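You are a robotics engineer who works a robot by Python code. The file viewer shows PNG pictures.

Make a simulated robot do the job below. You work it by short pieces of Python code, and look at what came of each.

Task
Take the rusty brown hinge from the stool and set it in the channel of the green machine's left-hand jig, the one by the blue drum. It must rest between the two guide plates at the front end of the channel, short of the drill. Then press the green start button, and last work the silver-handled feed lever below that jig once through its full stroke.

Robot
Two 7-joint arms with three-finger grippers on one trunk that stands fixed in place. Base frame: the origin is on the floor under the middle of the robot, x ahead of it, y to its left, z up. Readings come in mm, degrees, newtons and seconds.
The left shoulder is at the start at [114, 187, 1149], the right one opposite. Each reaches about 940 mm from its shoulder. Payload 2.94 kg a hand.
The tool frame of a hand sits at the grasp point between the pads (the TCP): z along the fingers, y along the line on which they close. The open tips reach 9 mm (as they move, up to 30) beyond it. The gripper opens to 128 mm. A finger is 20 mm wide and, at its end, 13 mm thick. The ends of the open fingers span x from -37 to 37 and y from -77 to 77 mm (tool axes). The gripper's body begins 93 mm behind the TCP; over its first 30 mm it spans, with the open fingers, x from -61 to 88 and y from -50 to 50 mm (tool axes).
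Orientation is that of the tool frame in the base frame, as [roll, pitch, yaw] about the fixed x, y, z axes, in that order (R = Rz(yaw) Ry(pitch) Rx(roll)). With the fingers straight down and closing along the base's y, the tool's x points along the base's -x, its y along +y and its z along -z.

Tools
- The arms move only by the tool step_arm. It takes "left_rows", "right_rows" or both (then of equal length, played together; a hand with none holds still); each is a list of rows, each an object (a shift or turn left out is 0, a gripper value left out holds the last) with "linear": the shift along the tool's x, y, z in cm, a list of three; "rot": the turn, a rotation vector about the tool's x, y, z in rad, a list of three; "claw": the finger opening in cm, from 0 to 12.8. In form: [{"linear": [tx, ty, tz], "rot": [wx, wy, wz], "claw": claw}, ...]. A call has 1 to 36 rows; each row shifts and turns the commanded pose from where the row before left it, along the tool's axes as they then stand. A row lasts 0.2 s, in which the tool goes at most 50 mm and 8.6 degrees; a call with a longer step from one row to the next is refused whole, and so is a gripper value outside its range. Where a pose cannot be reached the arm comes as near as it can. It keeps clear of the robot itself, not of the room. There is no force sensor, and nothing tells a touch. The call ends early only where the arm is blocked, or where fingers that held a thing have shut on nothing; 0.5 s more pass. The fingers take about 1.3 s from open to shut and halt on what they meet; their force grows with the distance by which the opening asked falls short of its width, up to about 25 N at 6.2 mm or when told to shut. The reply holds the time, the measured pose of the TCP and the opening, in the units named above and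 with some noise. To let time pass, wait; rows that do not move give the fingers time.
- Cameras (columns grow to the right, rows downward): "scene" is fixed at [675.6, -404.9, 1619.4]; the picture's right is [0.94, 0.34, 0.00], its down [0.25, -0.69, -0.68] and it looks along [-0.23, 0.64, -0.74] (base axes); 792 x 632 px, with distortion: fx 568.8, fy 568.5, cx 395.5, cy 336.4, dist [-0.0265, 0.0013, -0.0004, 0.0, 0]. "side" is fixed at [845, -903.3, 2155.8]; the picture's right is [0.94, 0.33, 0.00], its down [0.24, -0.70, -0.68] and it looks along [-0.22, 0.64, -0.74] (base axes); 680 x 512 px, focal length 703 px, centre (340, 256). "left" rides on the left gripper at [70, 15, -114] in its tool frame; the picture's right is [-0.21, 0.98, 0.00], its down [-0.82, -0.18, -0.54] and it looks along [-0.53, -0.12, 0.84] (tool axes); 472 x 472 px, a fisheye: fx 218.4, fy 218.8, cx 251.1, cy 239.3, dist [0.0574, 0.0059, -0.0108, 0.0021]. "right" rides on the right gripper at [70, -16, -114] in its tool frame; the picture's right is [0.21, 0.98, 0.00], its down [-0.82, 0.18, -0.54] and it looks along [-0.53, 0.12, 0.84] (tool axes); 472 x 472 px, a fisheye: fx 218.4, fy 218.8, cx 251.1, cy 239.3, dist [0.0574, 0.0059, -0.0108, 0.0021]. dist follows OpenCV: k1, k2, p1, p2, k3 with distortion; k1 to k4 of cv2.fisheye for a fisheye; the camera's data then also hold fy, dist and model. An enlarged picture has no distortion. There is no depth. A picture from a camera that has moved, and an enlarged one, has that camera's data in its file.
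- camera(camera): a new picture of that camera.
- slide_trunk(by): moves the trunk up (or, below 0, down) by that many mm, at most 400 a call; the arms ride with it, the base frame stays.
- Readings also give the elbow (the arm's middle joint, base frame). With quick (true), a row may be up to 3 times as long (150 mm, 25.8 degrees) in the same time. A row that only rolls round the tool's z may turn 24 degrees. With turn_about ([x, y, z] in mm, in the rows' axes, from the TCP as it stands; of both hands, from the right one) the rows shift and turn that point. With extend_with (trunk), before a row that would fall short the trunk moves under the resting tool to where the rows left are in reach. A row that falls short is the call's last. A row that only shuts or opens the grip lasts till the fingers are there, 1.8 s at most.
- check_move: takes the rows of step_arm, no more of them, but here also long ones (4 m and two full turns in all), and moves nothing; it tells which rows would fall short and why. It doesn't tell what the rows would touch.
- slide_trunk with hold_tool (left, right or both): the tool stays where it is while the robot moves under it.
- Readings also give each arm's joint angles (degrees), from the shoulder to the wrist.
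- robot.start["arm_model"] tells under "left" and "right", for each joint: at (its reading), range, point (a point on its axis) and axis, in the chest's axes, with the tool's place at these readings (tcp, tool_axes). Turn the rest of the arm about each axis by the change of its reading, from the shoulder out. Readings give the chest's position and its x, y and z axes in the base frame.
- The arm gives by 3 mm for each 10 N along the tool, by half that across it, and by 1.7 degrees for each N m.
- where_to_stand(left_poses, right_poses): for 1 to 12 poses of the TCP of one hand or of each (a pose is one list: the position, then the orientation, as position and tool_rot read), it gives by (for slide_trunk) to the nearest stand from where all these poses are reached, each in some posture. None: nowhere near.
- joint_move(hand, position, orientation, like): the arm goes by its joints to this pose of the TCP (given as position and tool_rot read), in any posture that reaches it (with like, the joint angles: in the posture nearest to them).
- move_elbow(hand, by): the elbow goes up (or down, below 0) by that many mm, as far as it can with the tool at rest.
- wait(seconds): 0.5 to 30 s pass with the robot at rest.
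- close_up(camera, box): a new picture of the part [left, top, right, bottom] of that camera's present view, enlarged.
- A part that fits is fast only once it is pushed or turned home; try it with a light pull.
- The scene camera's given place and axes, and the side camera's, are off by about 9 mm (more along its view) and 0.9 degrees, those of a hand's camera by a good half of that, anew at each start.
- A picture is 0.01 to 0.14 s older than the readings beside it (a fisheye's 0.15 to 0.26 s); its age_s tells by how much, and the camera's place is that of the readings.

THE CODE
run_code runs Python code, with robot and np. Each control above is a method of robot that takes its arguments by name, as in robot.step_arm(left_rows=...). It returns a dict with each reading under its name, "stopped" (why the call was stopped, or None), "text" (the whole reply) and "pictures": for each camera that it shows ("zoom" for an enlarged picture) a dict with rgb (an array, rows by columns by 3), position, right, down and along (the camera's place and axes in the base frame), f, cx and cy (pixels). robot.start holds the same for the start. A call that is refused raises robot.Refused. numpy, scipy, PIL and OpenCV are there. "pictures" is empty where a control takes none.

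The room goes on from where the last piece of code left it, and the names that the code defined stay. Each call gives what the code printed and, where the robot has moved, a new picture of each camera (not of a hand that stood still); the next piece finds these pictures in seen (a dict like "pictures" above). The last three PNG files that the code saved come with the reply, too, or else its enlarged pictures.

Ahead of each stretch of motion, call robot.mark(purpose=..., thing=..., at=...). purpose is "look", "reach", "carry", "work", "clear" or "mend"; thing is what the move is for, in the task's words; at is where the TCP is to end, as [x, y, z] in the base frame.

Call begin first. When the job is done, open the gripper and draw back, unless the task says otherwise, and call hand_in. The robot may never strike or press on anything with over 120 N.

Request:
begin()

```text
The code runs in /workdir/runs/start0.
time_s: 0.0
left_position: [485.7, 351.0, 1184.0]
left_tool_rot: [180.0, 0.0, -180.0]
left_finger_gap: 128.0
left_joint angles: [143.9, 100.9, -77.4, 102.0, -65.1, 115.2, -142.1]
left_elbow: [230.6, 511.1, 1264.9]
right_position: [486.4, -20.3, 1254.6]
right_tool_rot: [180.0, 0.0, -180.0]
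right_finger_gap: 128.1
right_joint angles: [148.3, 56.4, -64.2, 91.5, -57.9, 115.2, -101.1]
right_elbow: [404.0, -307.3, 1337.1]
trunk travel left (down, up): [-340.0, 207.0]
chest position: [67.6, -0.8, 1134.6]
chest axes: [[0.843, 0.0003, -0.538], [-0.0004, 1.0, 0.0], [0.538, 0.0002, 0.843]]
at 0 s; pictures: scene, right, left, side
```

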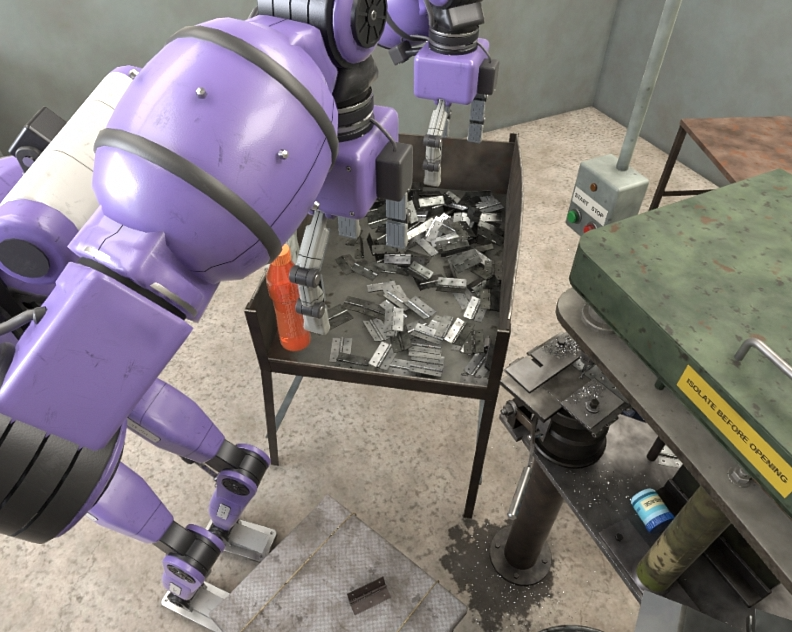

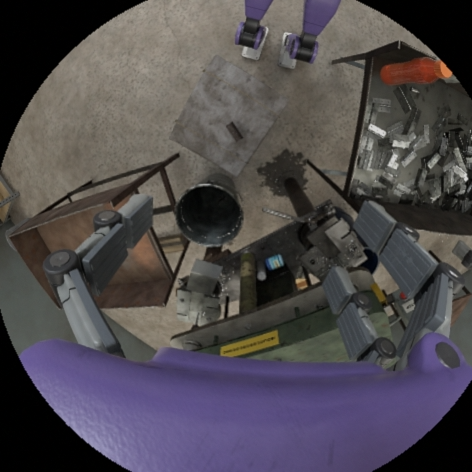

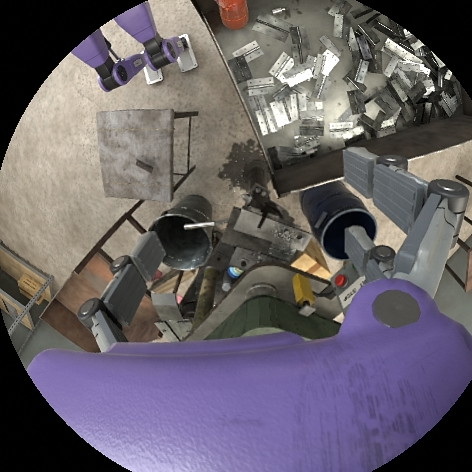

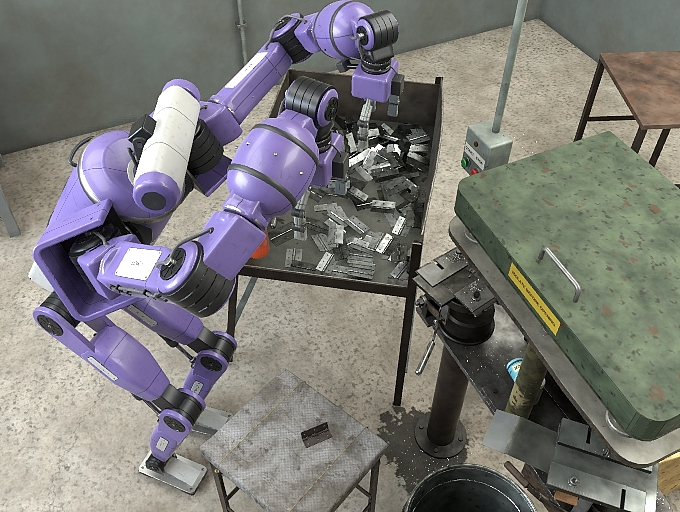

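```python
import numpy as np, cv2, json
from PIL import Image
print(robot.start.keys())
print(json.dumps(robot.start["arm_model"], default=lambda o: np.asarray(o).tolist()))
for k,p in robot.start["pictures"].items():
    print(k,{a:b for a,b in p.items() if a!='rgb'})
Z={}
def zoom(name,cam,box):
    r=robot.close_up(camera=cam,box=box)
    p=r['pictures']['zoom']; Z[name]=p
    Image.fromarray(p['rgb']).save(name+'.png')
    return p
p=zoom('s_jig','scene',[480,310,640,470]); print({a:b for a,b in p.items() if a!='rgb'},p['rgb'].shape)
p=zoom('d_jig','side',[400,230,520,350])
p=zoom('l_jig','left',[205,175,325,295])
```

```text
dict_keys(['stopped', 'text', 'time_s', 'left_position', 'left_tool_rot', 'left_finger_gap', 'left_joint angles', 'left_elbow', 'right_position', 'right_tool_rot', 'right_finger_gap', 'right_joint angles', 'right_elbow', 'trunk travel left (down, up)', 'chest position', 'chest axes', 'pictures', 'arm_model'])
{"left": {"at": [143.87, 100.89, -77.36, 101.99, -65.1, 115.16, -142.05], "range": [[-66.0, 170.0], [-23.0, 147.0], [-147.0, 147.0], [2.0, 144.0], [-164.0, 164.0], [-115.0, 115.0], [-172.0, 172.0]], "point": [[20.0, 125.6, 0.0], [32.7, 187.1, 37.2], [39.8, 287.9, 78.6], [68.6, 511.5, 201.2], [113.3, 477.6, 298.2], [198.5, 350.7, 467.9], [228.1, 350.7, 421.6]], "axis": [[0.0, -0.9553, -0.2955], [-0.8077, -0.1742, 0.5633], [-0.0647, -0.9234, -0.3784], [0.9163, 0.0952, -0.3889], [-0.3731, 0.5556, -0.7431], [0.5177, 0.7893, 0.3302], [-0.5383, 0.0005, 0.8428]], "slides": [false, false, false, false, false, false, false], "tcp": [326.6, 350.6, 267.4], "tool_axes": [[-0.8428, -0.0011, -0.5383], [-0.0007, 1.0, -0.001], [0.5383, -0.0005, -0.8428]]}, "right": {"at": [148.29, 56.36, -64.19, 91.54, -57.91, 115.16, -101.08], "range": [[-66.0, 170.0], [-23.0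, 147.0], [-147.0, 147.0], [2.0, 144.0], [-164.0, 164.0], [-115.0, 115.0], [-172.0, 172.0]], "point": [[20.0, -125.6, 0.0], [31.3, -186.8, 38.1], [75.8, -231.4, 127.3], [177.4, -308.0, 350.3], [181.2, -224.6, 424.8], [162.4, -21.7, 528.2], [192.0, -21.7, 481.8]], "axis": [[0.0, -0.9553, 0.2955], [0.8507, -0.1553, -0.5021], [0.4075, -0.4085, 0.8168], [-0.9104, -0.2518, 0.3283], [-0.0825, 0.888, 0.4523], [-0.8271, 0.1922, -0.5281], [0.5382, 0.0005, -0.8428]], "slides": [false, false, false, false, false, false, false], "tcp": [290.5, -21.6, 327.6], "tool_axes": [[-0.8428, 0.0001, -0.5382], [-0.0002, 1.0, 0.0005], [0.5382, 0.0005, -0.8428]]}}
scene {'position': array([ 675.6, -404.9, 1619.4]), 'right': array([0.9421, 0.3354, 0.    ]), 'down': array([ 0.2472, -0.6943, -0.6759]), 'along': array([-0.2267,  0.6367, -0.737 ]), 'f': 568.8, 'cx': 395.5, 'cy': 336.4, 'fy': 568.5, 'dist': array([-0.0265,  0.0013, -0.0004,  0.    ,  0.    ]), 'model': 'radial', 'age_s': 0.034}
right {'position': array([ 417.9,  -35.6, 1369.1]), 'right': array([-2.154e-01,  9.765e-01,  1.000e-04]), 'down': array([0.8214, 0.1811, 0.5409]), 'along': array([ 0.5282,  0.1166, -0.8412]), 'f': 218.4, 'cx': 251.1, 'cy': 239.3, 'fy': 218.8, 'dist': array([ 0.0574,  0.0059, -0.0108,  0.0021]), 'model': 'fisheye', 'age_s': 0.171}
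left {'position': array([ 414.3,  366.7, 1298.5]), 'right': array([ 0.2135,  0.9769, -0.0021]), 'down': array([ 0.8214, -0.1783,  0.5418]), 'along': array([ 0.5289, -0.1174, -0.8405]), 'f': 218.4, 'cx': 251.1, 'cy': 239.3, 'fy': 218.8, 'dist': array([ 0.0574,  0.0059, -0.0108,  0.0021]), 'model': 'fisheye', 'age_s': 0.191}
side {'position': array([ 845. , -903.3, 2155.8]), 'right': array([0.9447, 0.3278, 0.    ]), 'down': array([ 0.2416, -0.6961, -0.676 ]), 'along': array([-0.2216,  0.6387, -0.7369]), 'f': 703.4, 'cx': 340.0, 'cy': 256.0, 'age_s': 0.028}
{'position': array([ 675.6, -404.9, 1619.4]), 'right': array([0.9421, 0.3354, 0.    ]), 'down': array([ 0.2472, -0.6943, -0.6759]), 'along': array([-0.2267,  0.6367, -0.737 ]), 'f': 2232.8, 'cx': -253.1, 'cy': 103.9, 'age_s': 0.037} (632, 792, 3)
at 4 s; pictures: s_jig.png, d_jig.png, l_jig.png
```

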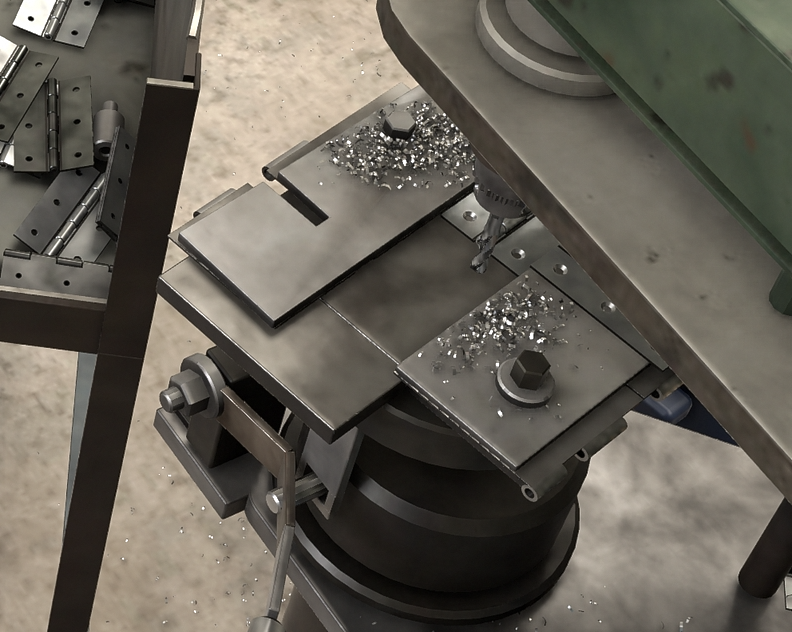

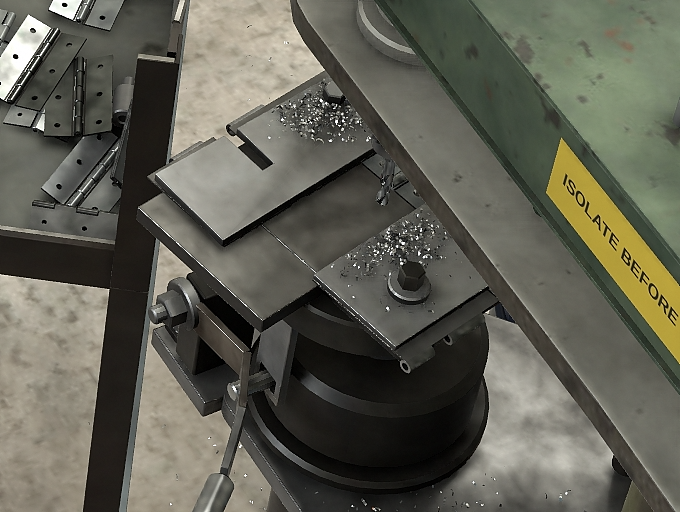

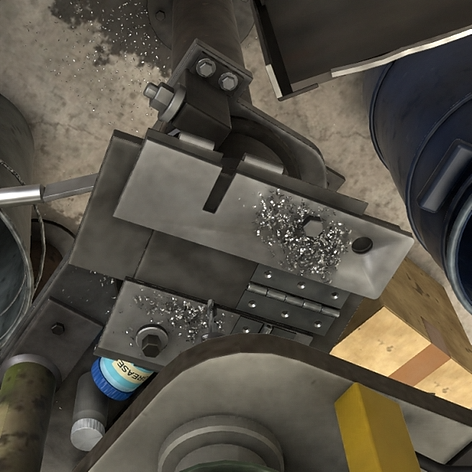

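```python
p=zoom('s_hinge','scene',[325,560,415,632])
p=zoom('d_hinge','side',[285,410,350,460])
p=zoom('r_hinge','right',[210,105,260,155])
```

```text
at 8 s; pictures: s_hinge.png, d_hinge.png, r_hinge.png
```

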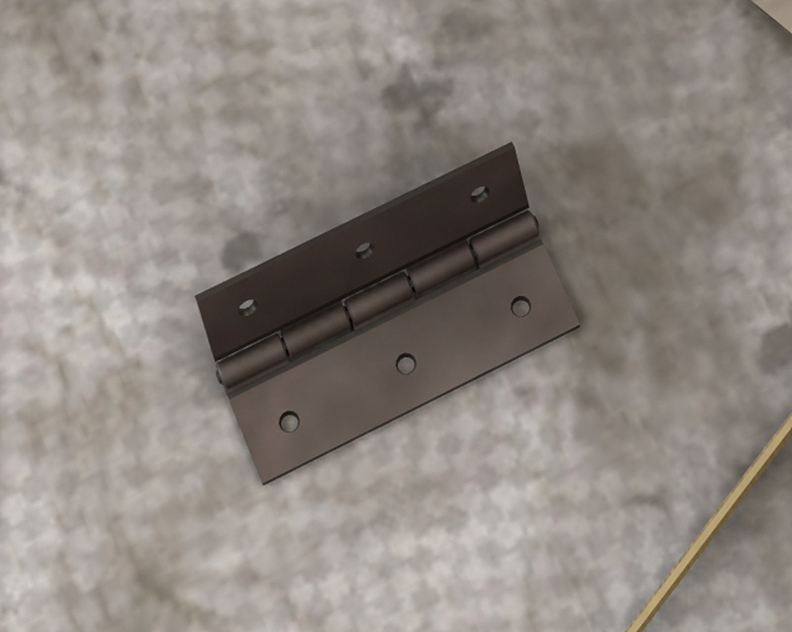

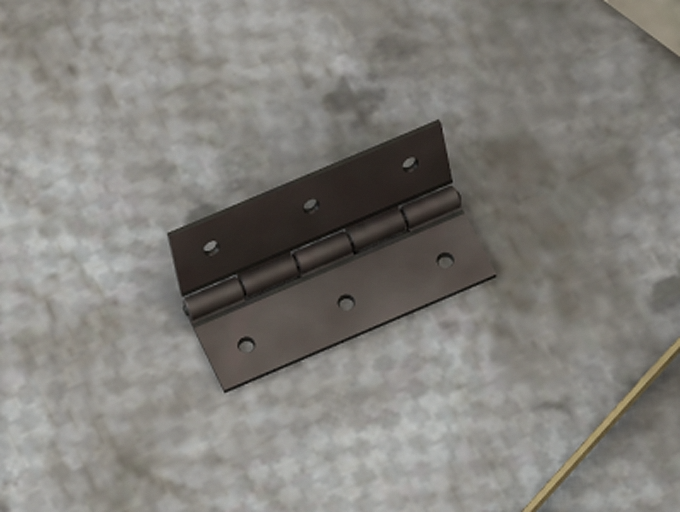

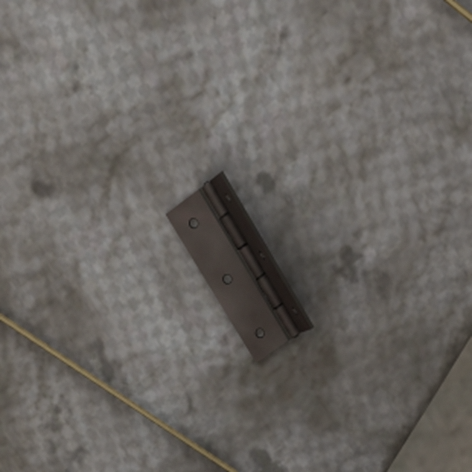

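```python
p=zoom('r_jig','right',[255,170,385,300])
p=zoom('s_lever','scene',[470,390,610,530])
p=zoom('l_lever','left',[170,170,290,290])
```

```text
at 9 s; pictures: r_jig.png, s_lever.png, l_lever.png
```

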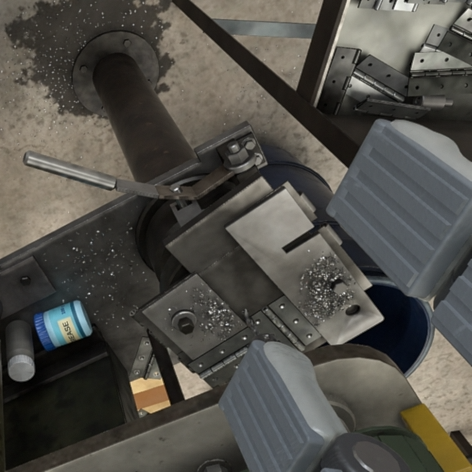

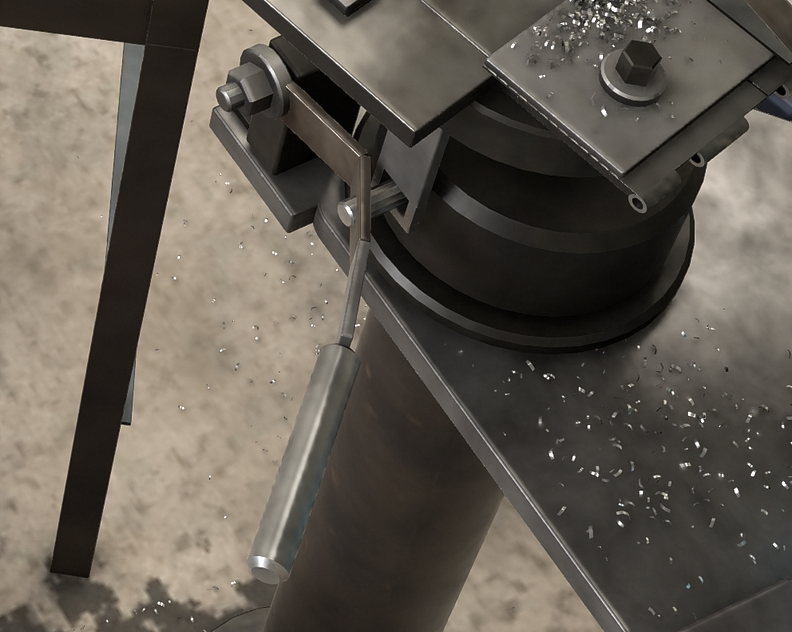

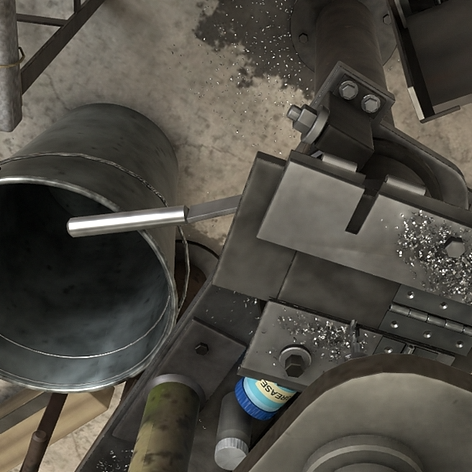

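```python
p=zoom('s_btn','scene',[550,145,670,255])
p=zoom('d_btn','side',[440,115,530,190])
p=zoom('l_btn','left',[305,245,385,325])
```

```text
at 10 s; pictures: s_btn.png, d_btn.png, l_btn.png
```

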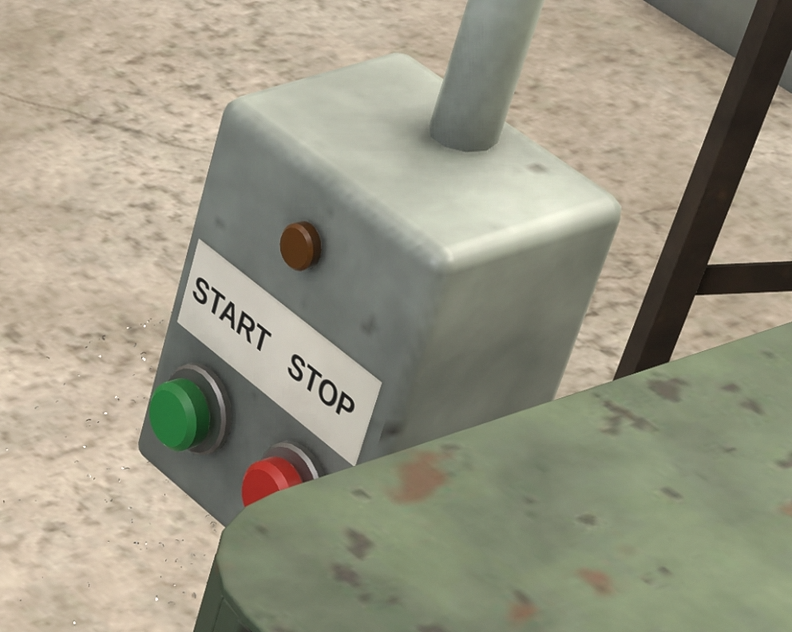

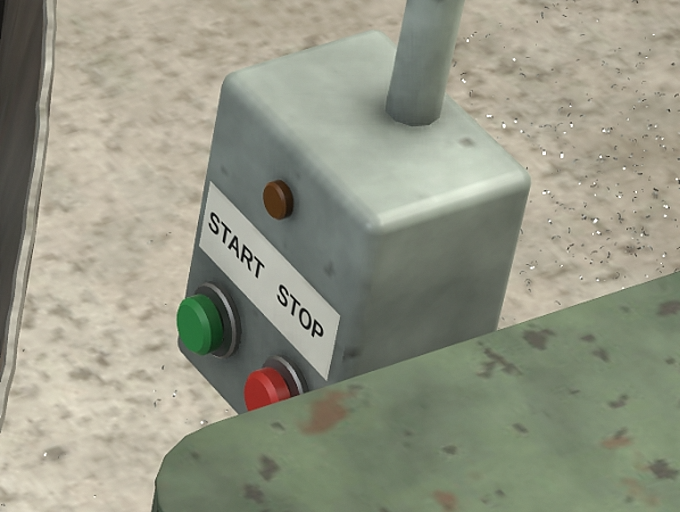

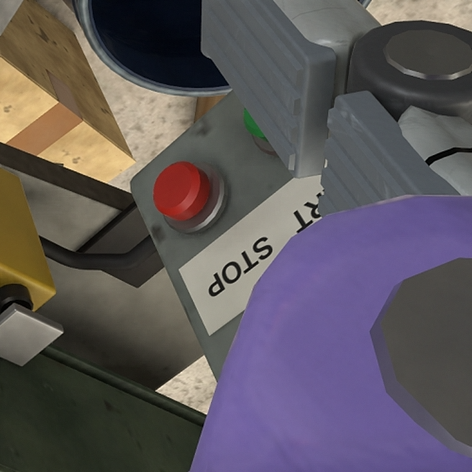

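```python
def ray(p,uv):
    u,v=uv
    if p.get('model')=='fisheye':
        K=np.array([[p['f'],0,p['cx']],[0,p['fy'],p['cy']],[0,0,1]])
        x,y=cv2.fisheye.undistortPoints(np.array([[[u,v]]],float),K,np.array(p['dist'],float))[0,0]
    elif p.get('model')=='radial':
        K=np.array([[p['f'],0,p['cx']],[0,p['fy'],p['cy']],[0,0,1]])
        x,y=cv2.undistortPoints(np.array([[[u,v]]],float),K,np.array(p['dist'],float))[0,0]
    else:
        x=(u-p['cx'])/p['f']; y=(v-p['cy'])/p.get('fy',p['f'])
    d=x*np.array(p['right'])+y*np.array(p['down'])+np.array(p['along'])
    return np.array(p['position'],float), d/np.linalg.norm(d)
def tri(obs,src=None):
    src=src or Z
    A=np.zeros((3,3));b=np.zeros(3);rs=[]
    for n,uv in obs.items():
        o,d=ray(src[n],uv);M=np.eye(3)-np.outer(d,d);A+=M;b+=M@o;rs.append((o,M))
    X=np.linalg.solve(A,b)
    return X,[round(float(np.linalg.norm(M@(X-o))),1) for o,M in rs]
np.set_printoptions(precision=2,suppress=True)
p=zoom('l_hinge','left',[125,145,165,185])
p=zoom('r_jig2','right',[295,200,365,270])
p=zoom('l_jig2','left',[220,195,300,275])
for k in Z: print(k,{a:b for a,b in Z[k].items() if a!='rgb'})
```

```text
s_jig {'position': array([ 675.6, -404.9, 1619.4]), 'right': array([0.94, 0.34, 0.  ]), 'down': array([ 0.25, -0.69, -0.68]), 'along': array([-0.23,  0.64, -0.74]), 'f': 2232.8, 'cx': -253.1, 'cy': 103.9, 'age_s': 0.037}
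d_jig {'position': array([ 845. , -903.3, 2155.8]), 'right': array([0.94, 0.33, 0.  ]), 'down': array([ 0.24, -0.7 , -0.68]), 'along': array([-0.22,  0.64, -0.74]), 'f': 3001.0, 'cx': -172.0, 'cy': 110.9, 'age_s': 0.019}
l_jig {'position': array([ 414.5,  366.5, 1298.5]), 'right': array([ 0.21,  0.98, -0.  ]), 'down': array([ 0.82, -0.18,  0.54]), 'along': array([ 0.53, -0.12, -0.84]), 'f': 815.2, 'cx': 179.0, 'cy': 253.3, 'age_s': 0.172}
s_hinge {'position': array([ 675.6, -404.9, 1619.4]), 'right': array([0.94, 0.34, 0.  ]), 'down': array([ 0.25, -0.69, -0.68]), 'along': array([-0.23,  0.64, -0.74]), 'f': 4896.2, 'cx': 617.2, 'cy': -1934.7, 'age_s': 0.042}
d_hinge {'position': array([ 845. , -903.3, 2155.8]), 'right': array([0.94, 0.33, 0.  ]), 'down': array([ 0.24, -0.7 , -0.68]), 'along': array([-0.22,  0.64, -0.74]), 'f': 7202.3, 'cx': 570.4, 'cy': -1577.0, 'age_s': 0.033}
r_hinge {'position': array([ 417.9,  -35.5, 1369.1]), 'right': array([-0.22,  0.98,  0.  ]), 'down': array([0.82, 0.18, 0.54]), 'along': array([ 0.53,  0.12, -0.84]), 'f': 1617.7, 'cx': 371.0, 'cy': 1121.9, 'age_s': 0.169}
r_jig {'position': array([ 417.9,  -35.5, 1369.1]), 'right': array([-0.22,  0.98,  0.  ]), 'down': array([0.82, 0.18, 0.54]), 'along': array([ 0.53,  0.12, -0.84]), 'f': 685.0, 'cx': -12.5, 'cy': 252.3, 'age_s': 0.172}
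s_lever {'position': array([ 675.6, -404.9, 1619.4]), 'right': array([0.94, 0.34, 0.  ]), 'down': array([ 0.25, -0.69, -0.68]), 'along': array([-0.23,  0.64, -0.74]), 'f': 2543.5, 'cx': -253.8, 'cy': -240.2, 'age_s': 0.018}
l_lever {'position': array([ 414.5,  366.5, 1298.5]), 'right': array([ 0.21,  0.98, -0.  ]), 'down': array([ 0.82, -0.18,  0.54]), 'along': array([ 0.53, -0.12, -0.84]), 'f': 808.1, 'cx': 321.8, 'cy': 273.9, 'age_s': 0.173}
s_btn {'position': array([ 675.6, -404.9, 1619.4]), 'right': array([0.94, 0.34, 0.  ]), 'down': array([ 0.25, -0.69, -0.68]), 'along': array([-0.23,  0.64, -0.74]), 'f': 3225.7, 'cx': -828.6, 'cy': 1095.0, 'age_s': 0.042}
d_btn {'position': array([ 845. , -903.3, 2155.8]), 'right': array([0.94, 0.33, 0.  ]), 'down': array([ 0.24, -0.7 , -0.68]), 'along': array([-0.22,  0.64, -0.74]), 'f': 4801.6, 'cx': -649.9, 'cy': 962.6, 'age_s': 0.023}
l_btn {'position': array([ 414.5,  366.5, 1298.5]), 'right': array([ 0.21,  0.98, -0.  ]), 'down': array([ 0.82, -0.18,  0.54]), 'along': array([ 0.53, -0.12, -0.84]), 'f': 1006.5, 'cx': -253.0, 'cy': -9.0, 'age_s': 0.17}
l_hinge {'position': array([ 414.5,  366.5, 1298.5]), 'right': array([ 0.21,  0.98, -0.  ]), 'down': array([ 0.82, -0.18,  0.54]), 'along': array([ 0.53, -0.12, -0.84]), 'f': 1760.8, 'cx': 1199.7, 'cy': 912.5, 'age_s': 0.17}
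r_jig2 {'position': array([ 417.9,  -35.5, 1369.1]), 'right': array([-0.22,  0.98,  0.  ]), 'down': array([0.82, 0.18, 0.54]), 'along': array([ 0.53,  0.12, -0.84]), 'f': 1286.7, 'cx': -261.6, 'cy': 263.8, 'age_s': 0.183}
l_jig2 {'position': array([ 414.5,  366.5, 1298.5]), 'right': array([ 0.21,  0.98, -0.  ]), 'down': array([ 0.82, -0.18,  0.54]), 'along': array([ 0.53, -0.12, -0.84]), 'f': 1259.6, 'cx': 182.5, 'cy': 261.8, 'age_s': 0.17}
at 12 s; pictures: l_hinge.png, r_jig2.png, l_jig2.png
```

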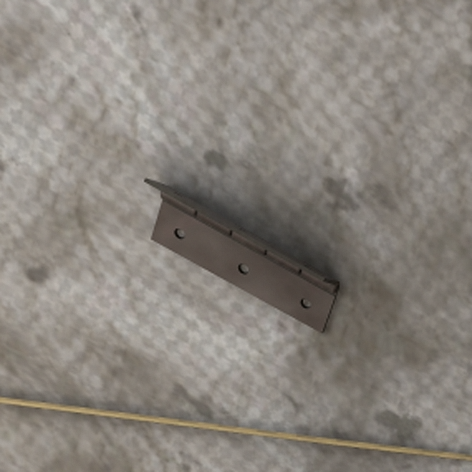

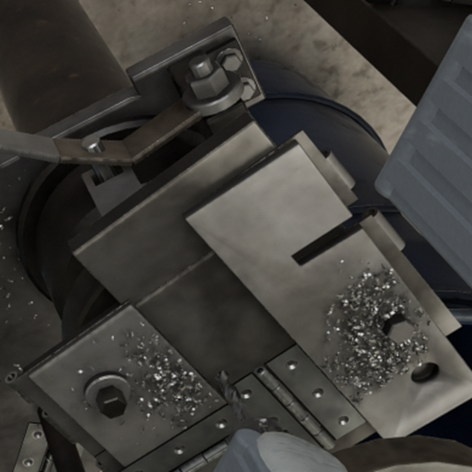

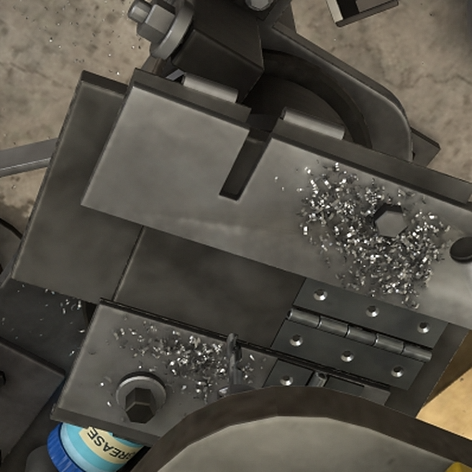

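```python
def grid(name,box=None,s=2,out=None,gamma=0.7,step=20,src=None):
    im=(src or Z)[name]['rgb']
    if box is None: box=[0,0,im.shape[1],im.shape[0]]
    x0,y0,x1,y1=box
    c=im[y0:y1,x0:x1]
    c=(255*(c/255.)**gamma).astype(np.uint8)
    c=cv2.resize(c,None,fx=s,fy=s,interpolation=cv2.INTER_CUBIC)
    for x in range((x0//step+1)*step,x1,step):
        X=int((x-x0+0.5)*s); cv2.putText(c,str(x),(X-12,12),0,0.35,(255,255,0),1)
        for y in range((y0//step+1)*step,y1,step):
            Y=int((y-y0+0.5)*s); cv2.circle(c,(X,Y),1,(0,255,255),-1)
    for y in range((y0//step+1)*step,y1,step):
        Y=int((y-y0+0.5)*s); cv2.putText(c,str(y),(0,Y+4),0,0.35,(255,255,0),1)
    Image.fromarray(c).save(out or 'g_'+name+'.png')
grid('r_jig2',s=2.5);grid('l_jig2',s=2.5);grid('s_jig',[140,80,700,540],s=2.2)
```

```text
at 12 s; pictures: g_r_jig2.png, g_l_jig2.png, g_s_jig.png
```

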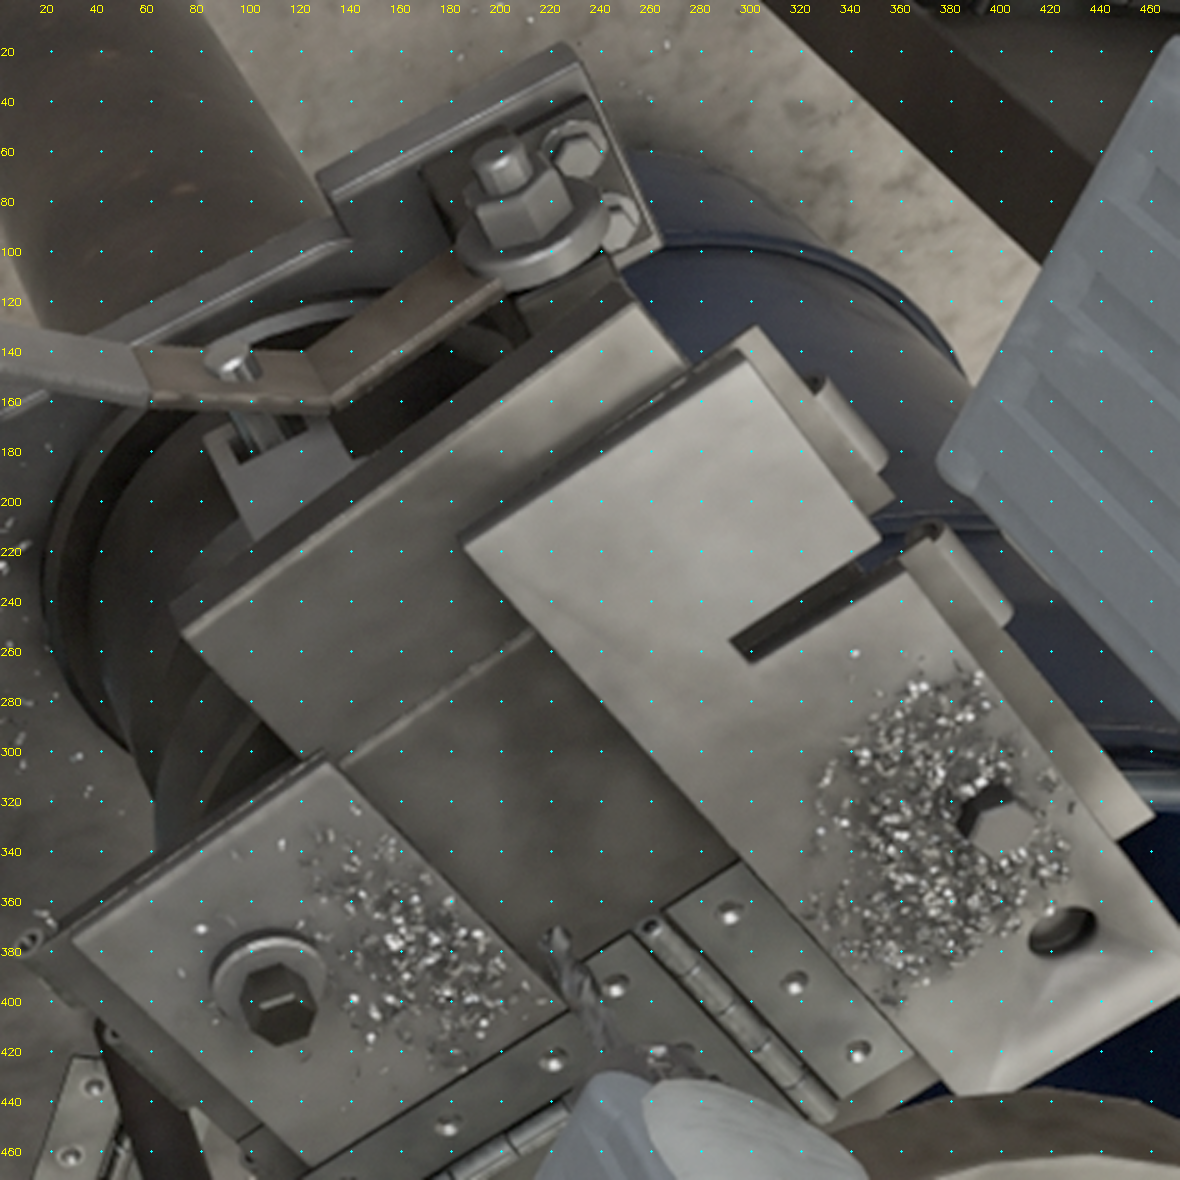

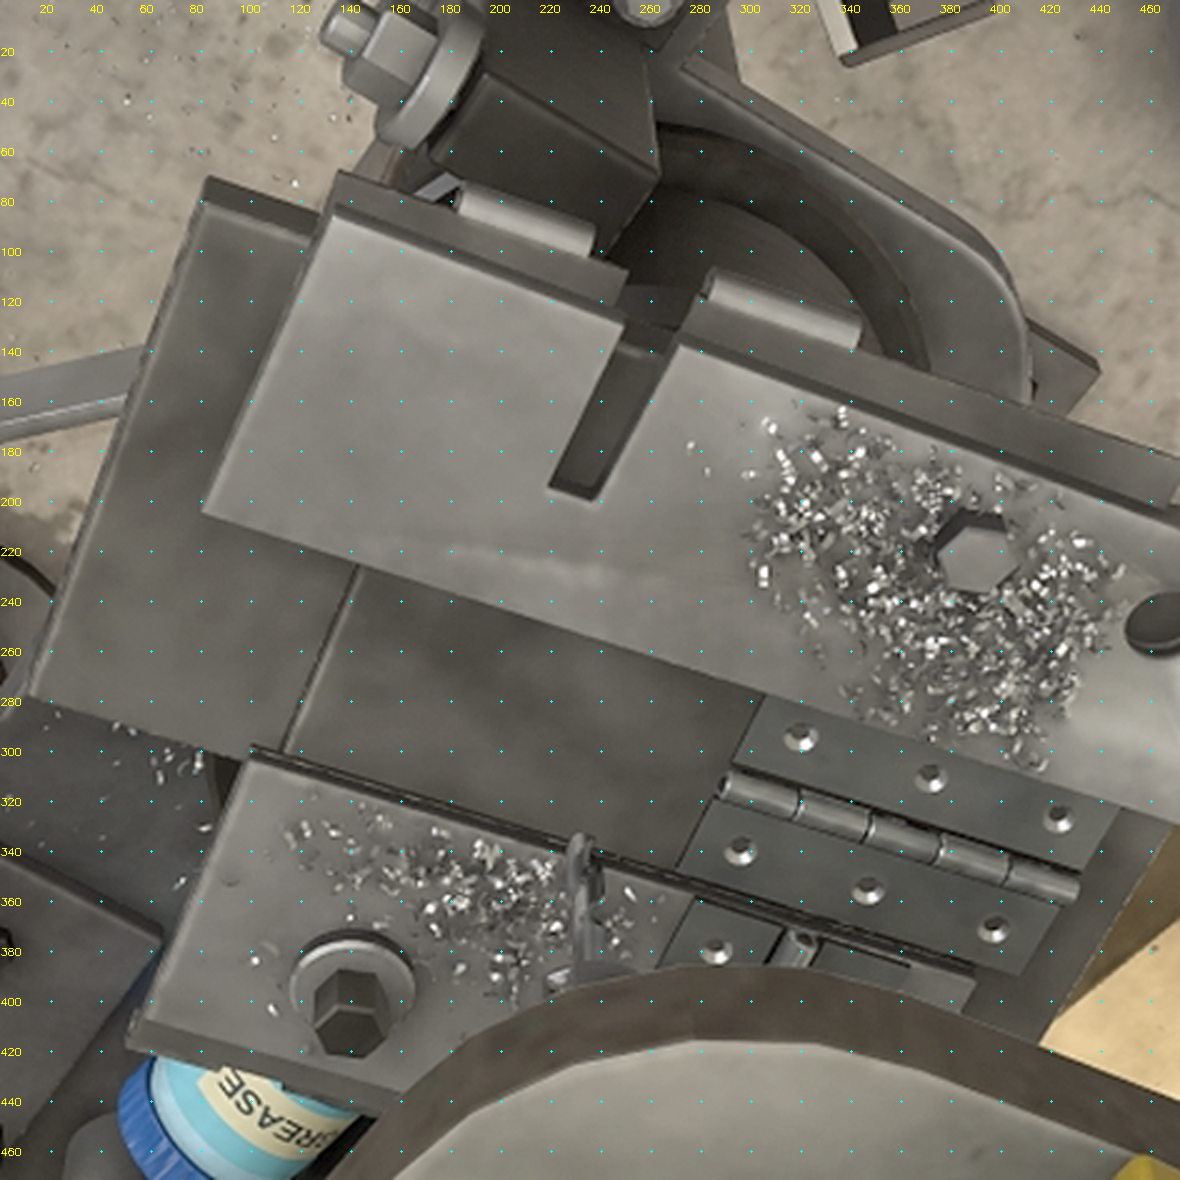

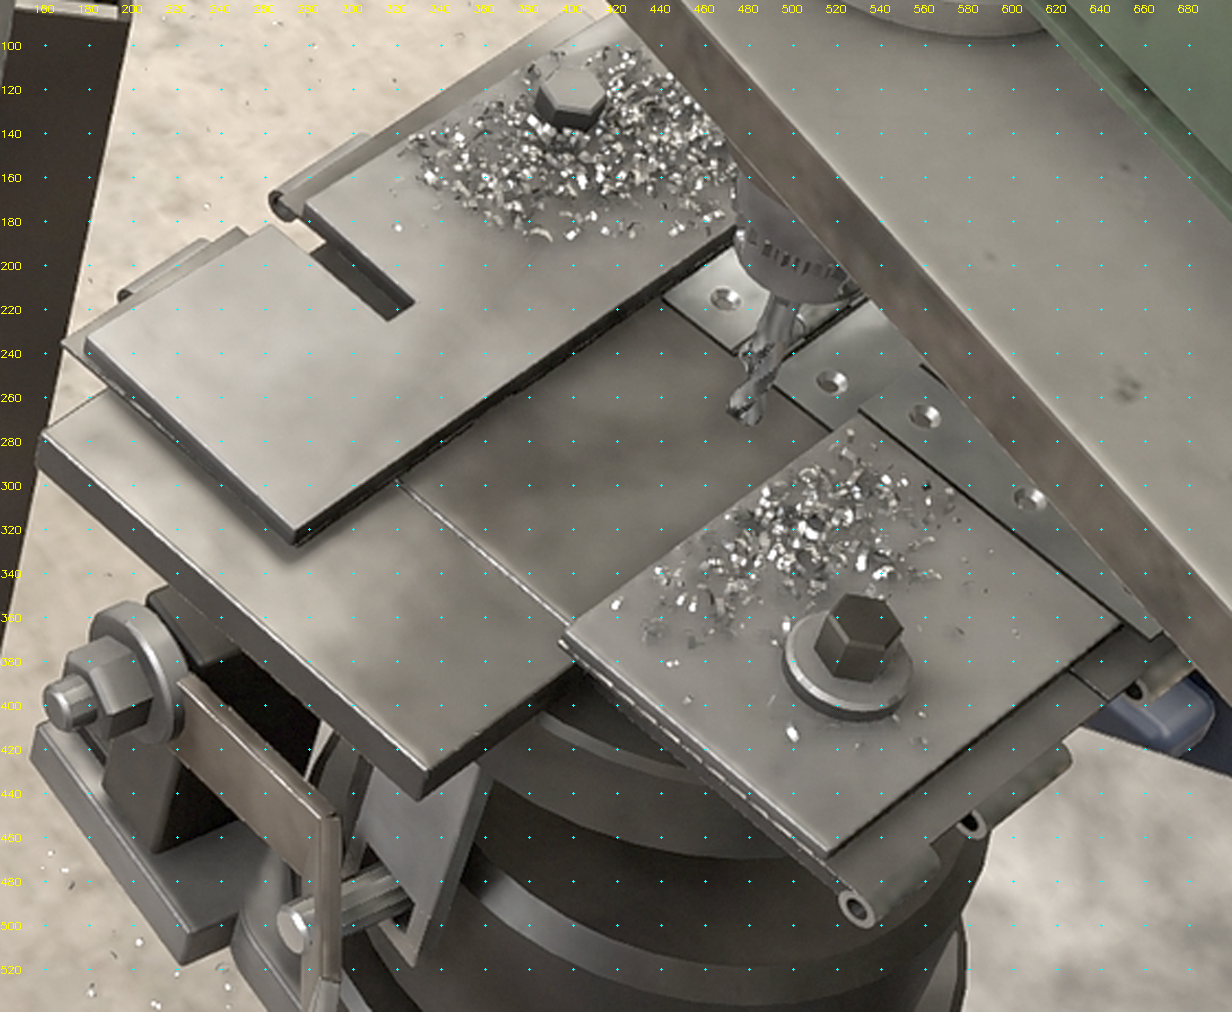

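```python
from scipy.spatial.transform import Rotation as Rot
from scipy.optimize import least_squares
def R_(x,y): return (x/2.5-.5,y/2.5-.5)
def S_(x,y): return (x/2.2+139.5,y/2.2+79.5)
def J(r,l,s,d=None):
    o={'r_jig2':R_(*r),'l_jig2':R_(*l),'s_jig':S_(*s)}
    if d:o['d_jig']=d
    return o
OB={
'A':J((467,548),(203,511),(294,530),(223,239)),
'B':J((745,362),(334,215),(86,341),(155,172)),
'C':J((729,641),(548,487),(388,321),(263,170)),
'D':J((751,664),(598,502),(415,302),(273,163)),
'E':J((186,637),(28,694),(425,770),(261,320)),
'F':J((636,303),(203,203),(42,430),(138,207)),
'G':J((326,763),(250,760),(567,630),(315,273)),
'H':J((73,940),(143,1017),(828,850),(396,348)),
'I':J((730,912),(801,737),(726,297)),
'J':J((615,985),(739,851),(832,381)),
'K':J((553,1060),(716,951),(925,415)),
'N':J((1003,829),(977,558),(571,88)),
'pivot':J((500,152),(330,22),(60,707),(155,315)),
}
def H_(s,d,r,l): return {'s_hinge':s,'d_hinge':d,'r_hinge':r,'l_hinge':l}
OB.update({
'h1':H_((289,421),(246,345),(193,223),(180,233)),
'h2':H_((405,363),(346,302),(227,279),(243,269)),
'h3':H_((520,306),(445,260),(260,333),(306,303)),
'hf1':H_((263,483),(224,389),(166,213),(152,238)),
'hf2':H_((579,324),(495,274),(256,365),(324,332)),
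'hu1':H_((195,296),(167,233),(221,171),(145,180)),
'hu2':H_((513,143),(440,121),(314,326),(337,289)),
'lab_tr':{'s_btn':(381,383),'d_btn':(340,316),'l_btn':(211,335)},
'lab_br':{'s_btn':(355,464),'d_btn':(328,380),'l_btn':(179,270)},
'lev_end':{'s_lever':(268,570),'l_lever':(69,227),'r_jig':(27,158)},
})
CAM={'s':'scene','d':'side','l':'left','r':'right'}
CORR={c:np.zeros(6) for c in 'sdlr'}
def corr(p,c,cor=None):
    v=(cor or CORR)[c]
    M=np.array([p['right'],p['down'],p['along']],float).T
    M2=M@Rot.from_rotvec(v[3:]).as_matrix()
    q=dict(p);q['position']=np.array(p['position'],float)+M@v[:3]
    q['right'],q['down'],q['along']=M2.T
    return q
def proj(p,X):
    X=np.atleast_2d(X).astype(float)
    M=np.array([p['right'],p['down'],p['along']],float)
    c=(X-np.array(p['position']))@M.T
    if p.get('model')=='fisheye':
        r=np.hypot(c[:,0],c[:,1]);th=np.arctan2(r,c[:,2]);k=p['dist']
        td=th*(1+k[0]*th**2+k[1]*th**4+k[2]*th**6+k[3]*th**8)
        x=c[:,0]/r*td;y=c[:,1]/r*td
    else:
        x=c[:,0]/c[:,2];y=c[:,1]/c[:,2]
        if p.get('model')=='radial':
            k=p['dist'];r2=x*x+y*y;g=1+k[0]*r2+k[1]*r2*r2
            x,y=x*g+2*k[2]*x*y,y*g+k[2]*(r2+2*y*y)
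    return np.stack([x*p['f']+p['cx'],y*p.get('fy',p['f'])+p['cy']],1).squeeze()
def cz(n): return corr(Z[n],n[0])
def tric(obs): return tri(obs,{n:cz(n) for n in obs})
def onz(n,uv,z):
    o,d=ray(cz(n),uv);return o+d*(z-o[2])/d[2]
def BA(OB,level=(),verbose=True):
    names=list(OB);X0=np.array([tric(OB[n])[0] for n in names])
    def unpack(v): return {c:v[6*i:6*i+6] for i,c in enumerate('sdlr')},v[24:].reshape(-1,3)
    def res(v):
        cor,X=unpack(v);r=[]
        cc={}
        for n,x in zip(names,X):
            for im,uv in OB[n].items():
                if im not in cc: cc[im]=corr(Z[im],im[0],cor)
                p=cc[im]; dist=np.linalg.norm(x-p['position'])
                sg=np.hypot(1.0,0.3*p['f']/dist)
                r+=list((proj(p,x)-uv)/sg)
        for c in 'sdlr':
            k=1 if c in 'sd' else .55
            r+=list(cor[c][:3]/(k*np.array([5,5,8])))+list(cor[c][3:]/(k*np.radians(.55)))
        for g in level:
            zs=np.array([X[names.index(n)][2] for n in g]); r+=list((zs-zs.mean())/.4)
        return np.array(r)
    v0=np.concatenate([np.concatenate([CORR[c] for c in 'sdlr']),X0.ravel()])
    s=least_squares(res,v0,x_scale='jac',loss='soft_l1',f_scale=2)
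    cor,X=unpack(s.x)
    for c in cor: CORR[c]=cor[c].copy()
    cov=np.linalg.inv(s.jac.T@s.jac);sd=np.sqrt(np.diag(cov))[24:].reshape(-1,3)
    if verbose:
        print('cost',s.cost,len(s.fun))
        for c in cor: print(c,cor[c][:3],np.degrees(cor[c][3:]))
        for n,x,e in zip(names,X,sd): print(n,x,e,tric(OB[n])[1])
    return dict(zip(names,X))
P=BA(OB,level=[('A','B','C','D'),('E','F'),('G','H'),('h1','h2','h3')])
```

```text
cost 53.352488283084156 205
s [-1.39 -3.62  1.97] [ 0.21 -0.19  0.29]
d [ 0.72 -1.16 -1.61] [ 0.21 -0.07 -0.65]
l [0.62 3.11 0.93] [-0.11 -0.14  0.13]
r [-0.54 -3.49  1.45] [ 0.19  0.28 -0.14]
A [688.06 257.94 806.95] [3.26 2.99 4.4 ] [0.3, 0.2, 0.5, 0.2]
B [636.7  294.49 806.78] [3.19 3.02 4.4 ] [0.3, 0.2, 1.1, 1.1]
C [696.85 319.78 806.9 ] [3.32 3.16 4.42] [0.1, 0.1, 0.1, 0.1]
D [701.46 327.41 806.77] [3.34 3.19 4.43] [0.3, 0.6, 0.2, 0.3]
E [723.94 212.95 799.54] [3.34 2.99 4.41] [0.8, 0.3, 0.5, 0.6]
F [632.76 272.13 799.48] [3.19 3.   4.4 ] [0.2, 0.1, 0.2, 0.2]
G [744.89 251.88 805.16] [3.37 3.09 4.46] [0.5, 0.4, 0.2, 0.8]
H [801.17 214.97 805.13] [3.51 3.1  4.47] [0.3, 0.3, 0.5, 0.6]
I [764.7  355.34 801.28] [3.53 3.36 4.62] [0.2, 0.2, 0.2]
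J [788.96 339.17 801.32] [3.58 3.35 4.63] [0.2, 0.2, 0.2]
K [807.67 330.79 807.38] [3.61 3.35 4.61] [0.3, 0.2, 0.2]
N [723.42 392.57 814.86] [3.45 3.38 4.56] [0.4, 0.2, 0.3]
pivot [648.45 287.22 685.44] [3.46 3.34 5.16] [1.0, 0.7, 0.4, 0.9]
h1 [ 485.24 -103.79  499.81] [3.77 3.41 6.19] [0.1, 0.1, 0.1, 0.2]
h2 [504.69 -84.35 499.94] [3.76 3.4  6.18] [0.1, 0.1, 0.2, 0.2]
h3 [524.11 -64.79 499.79] [3.75 3.4  6.18] [0.1, 0.1, 0.2, 0.2]
hf1 [ 484.42 -116.94  499.34] [3.78 3.43 6.21] [0.3, 0.2, 0.3, 0.2]
hf2 [537.55 -63.79 499.01] [3.77 3.4  6.21] [0.3, 0.3, 1.1, 0.5]
hu1 [460.62 -93.17 523.09] [3.71 3.34 6.03] [0.1, 0.1, 0.2, 0.2]
hu2 [513.65 -38.89 519.44] [3.7  3.37 6.17] [1.3, 1.2, 1.6, 4.1]
lab_tr [ 738.23  460.75 1068.36] [3.19 3.12 3.56] [0.2, 0.2, 0.4]
lab_br [ 738.29  460.28 1039.4 ] [3.22 3.17 3.66] [0.3, 0.2, 0.1]
lev_end [711.43  74.81 686.5 ] [3.53 3.16 5.18] [1.0, 1.4, 1.0]
at 12 s; pictures: none, as the robot has not moved
```

```python
del OB['hu2']['l_hinge']
P=BA(OB,level=[('A','B','C','D'),('E','F'),('G','H'),('h1','h2','h3')],verbose=False)
ang=np.radians(-33.0)
U=np.array([np.cos(ang),np.sin(ang),0]);V=np.array([-np.sin(ang),np.cos(ang),0]);W=np.array([0,0,1.])
O=np.array([P['G'][0],P['G'][1],0])
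def m(X): X=np.asarray(X,float)-O; return np.stack([X@U,X@V,X@W],-1)
def b(u,v,z): return O+u*U+v*V+z*W
for k in P: print(k,P[k],m(P[k]))
X,e=tric(J((555,930),(580,835),(745,418),(381,203)));print('drill',X,m(X),e)
p=zoom('s_head','scene',[520,160,792,440])
p=zoom('l_head','left',[170,220,370,370])
p=zoom('r_head','right',[150,180,420,400])
```

```text
A [687.95 257.73 807.36] [-50.96 -25.82 807.36]
B [636.61 294.29 807.2 ] [-113.94  -23.12  807.2 ]
C [696.75 319.54 807.33] [-77.25  30.81 807.33]
D [701.36 327.17 807.19] [-77.54  39.72 807.19]
E [723.82 212.73 799.95] [  3.63 -44.02 799.95]
F [632.67 271.95 799.89] [-105.07  -44.01  799.89]
G [744.76 251.63 805.6 ] [  0.    0.  805.6]
H [801.02 214.7  805.58] [ 67.3   -0.33 805.58]
I [764.58 355.03 801.76] [-39.69  97.52 801.76]
J [788.82 338.86 801.81] [-10.56  97.15 801.81]
K [807.52 330.46 807.86] [  9.7  100.3  807.86]
N [723.32 392.27 815.32] [-94.58 106.28 815.32]
pivot [648.34 286.96 686.01] [-100.1   -22.88  686.01]
h1 [ 485.08 -103.83  500.36] [ -24.19 -439.55  500.36]
h2 [504.53 -84.41 500.49] [ -18.45 -412.67  500.49]
h3 [523.94 -64.86 500.35] [ -12.82 -385.69  500.35]
hf1 [ 484.26 -116.98  499.87] [ -17.71 -451.02  499.87]
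hf2 [537.38 -63.87 499.6 ] [  -2.09 -377.55  499.6 ]
hu1 [460.46 -93.2  523.57] [ -50.62 -444.04  523.57]
hu2 [513.25 -39.58 521.33] [ -35.55 -370.32  521.33]
lab_tr [ 738.22  460.58 1068.56] [-119.28  171.68 1068.56]
lab_br [ 738.27  460.09 1039.62] [-118.97  171.3  1039.62]
lev_end [711.25  74.62 687.01] [  68.31 -166.7   687.01]
drill [770.   311.19 814.24] [-11.27  63.7  814.24] [0.4, 1.0, 1.2, 0.3]
at 12 s; pictures: s_head.png, l_head.png, r_head.png
```

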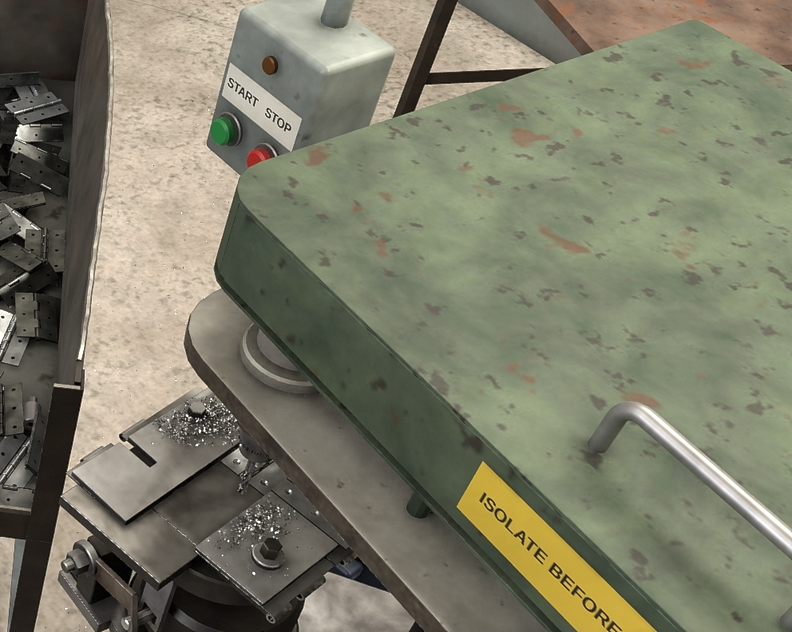

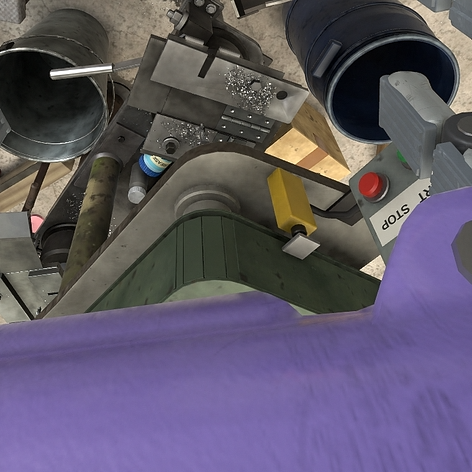

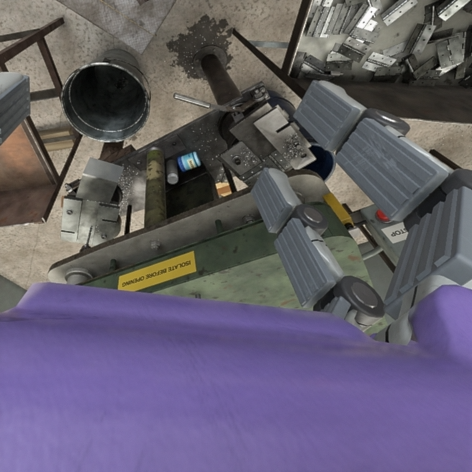

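```python
p=zoom('s_link','scene',[495,390,575,470])
p=zoom('d_link','side',[410,285,480,345])
p=zoom('r_link','right',[285,190,340,245])
grid('s_link',s=1.5,gamma=.55,step=40);grid('d_link',s=1.7,gamma=.55,step=40);grid('r_link',s=2.5,gamma=.55)
```

```text
at 12 s; pictures: g_s_link.png, g_d_link.png, g_r_link.png
```

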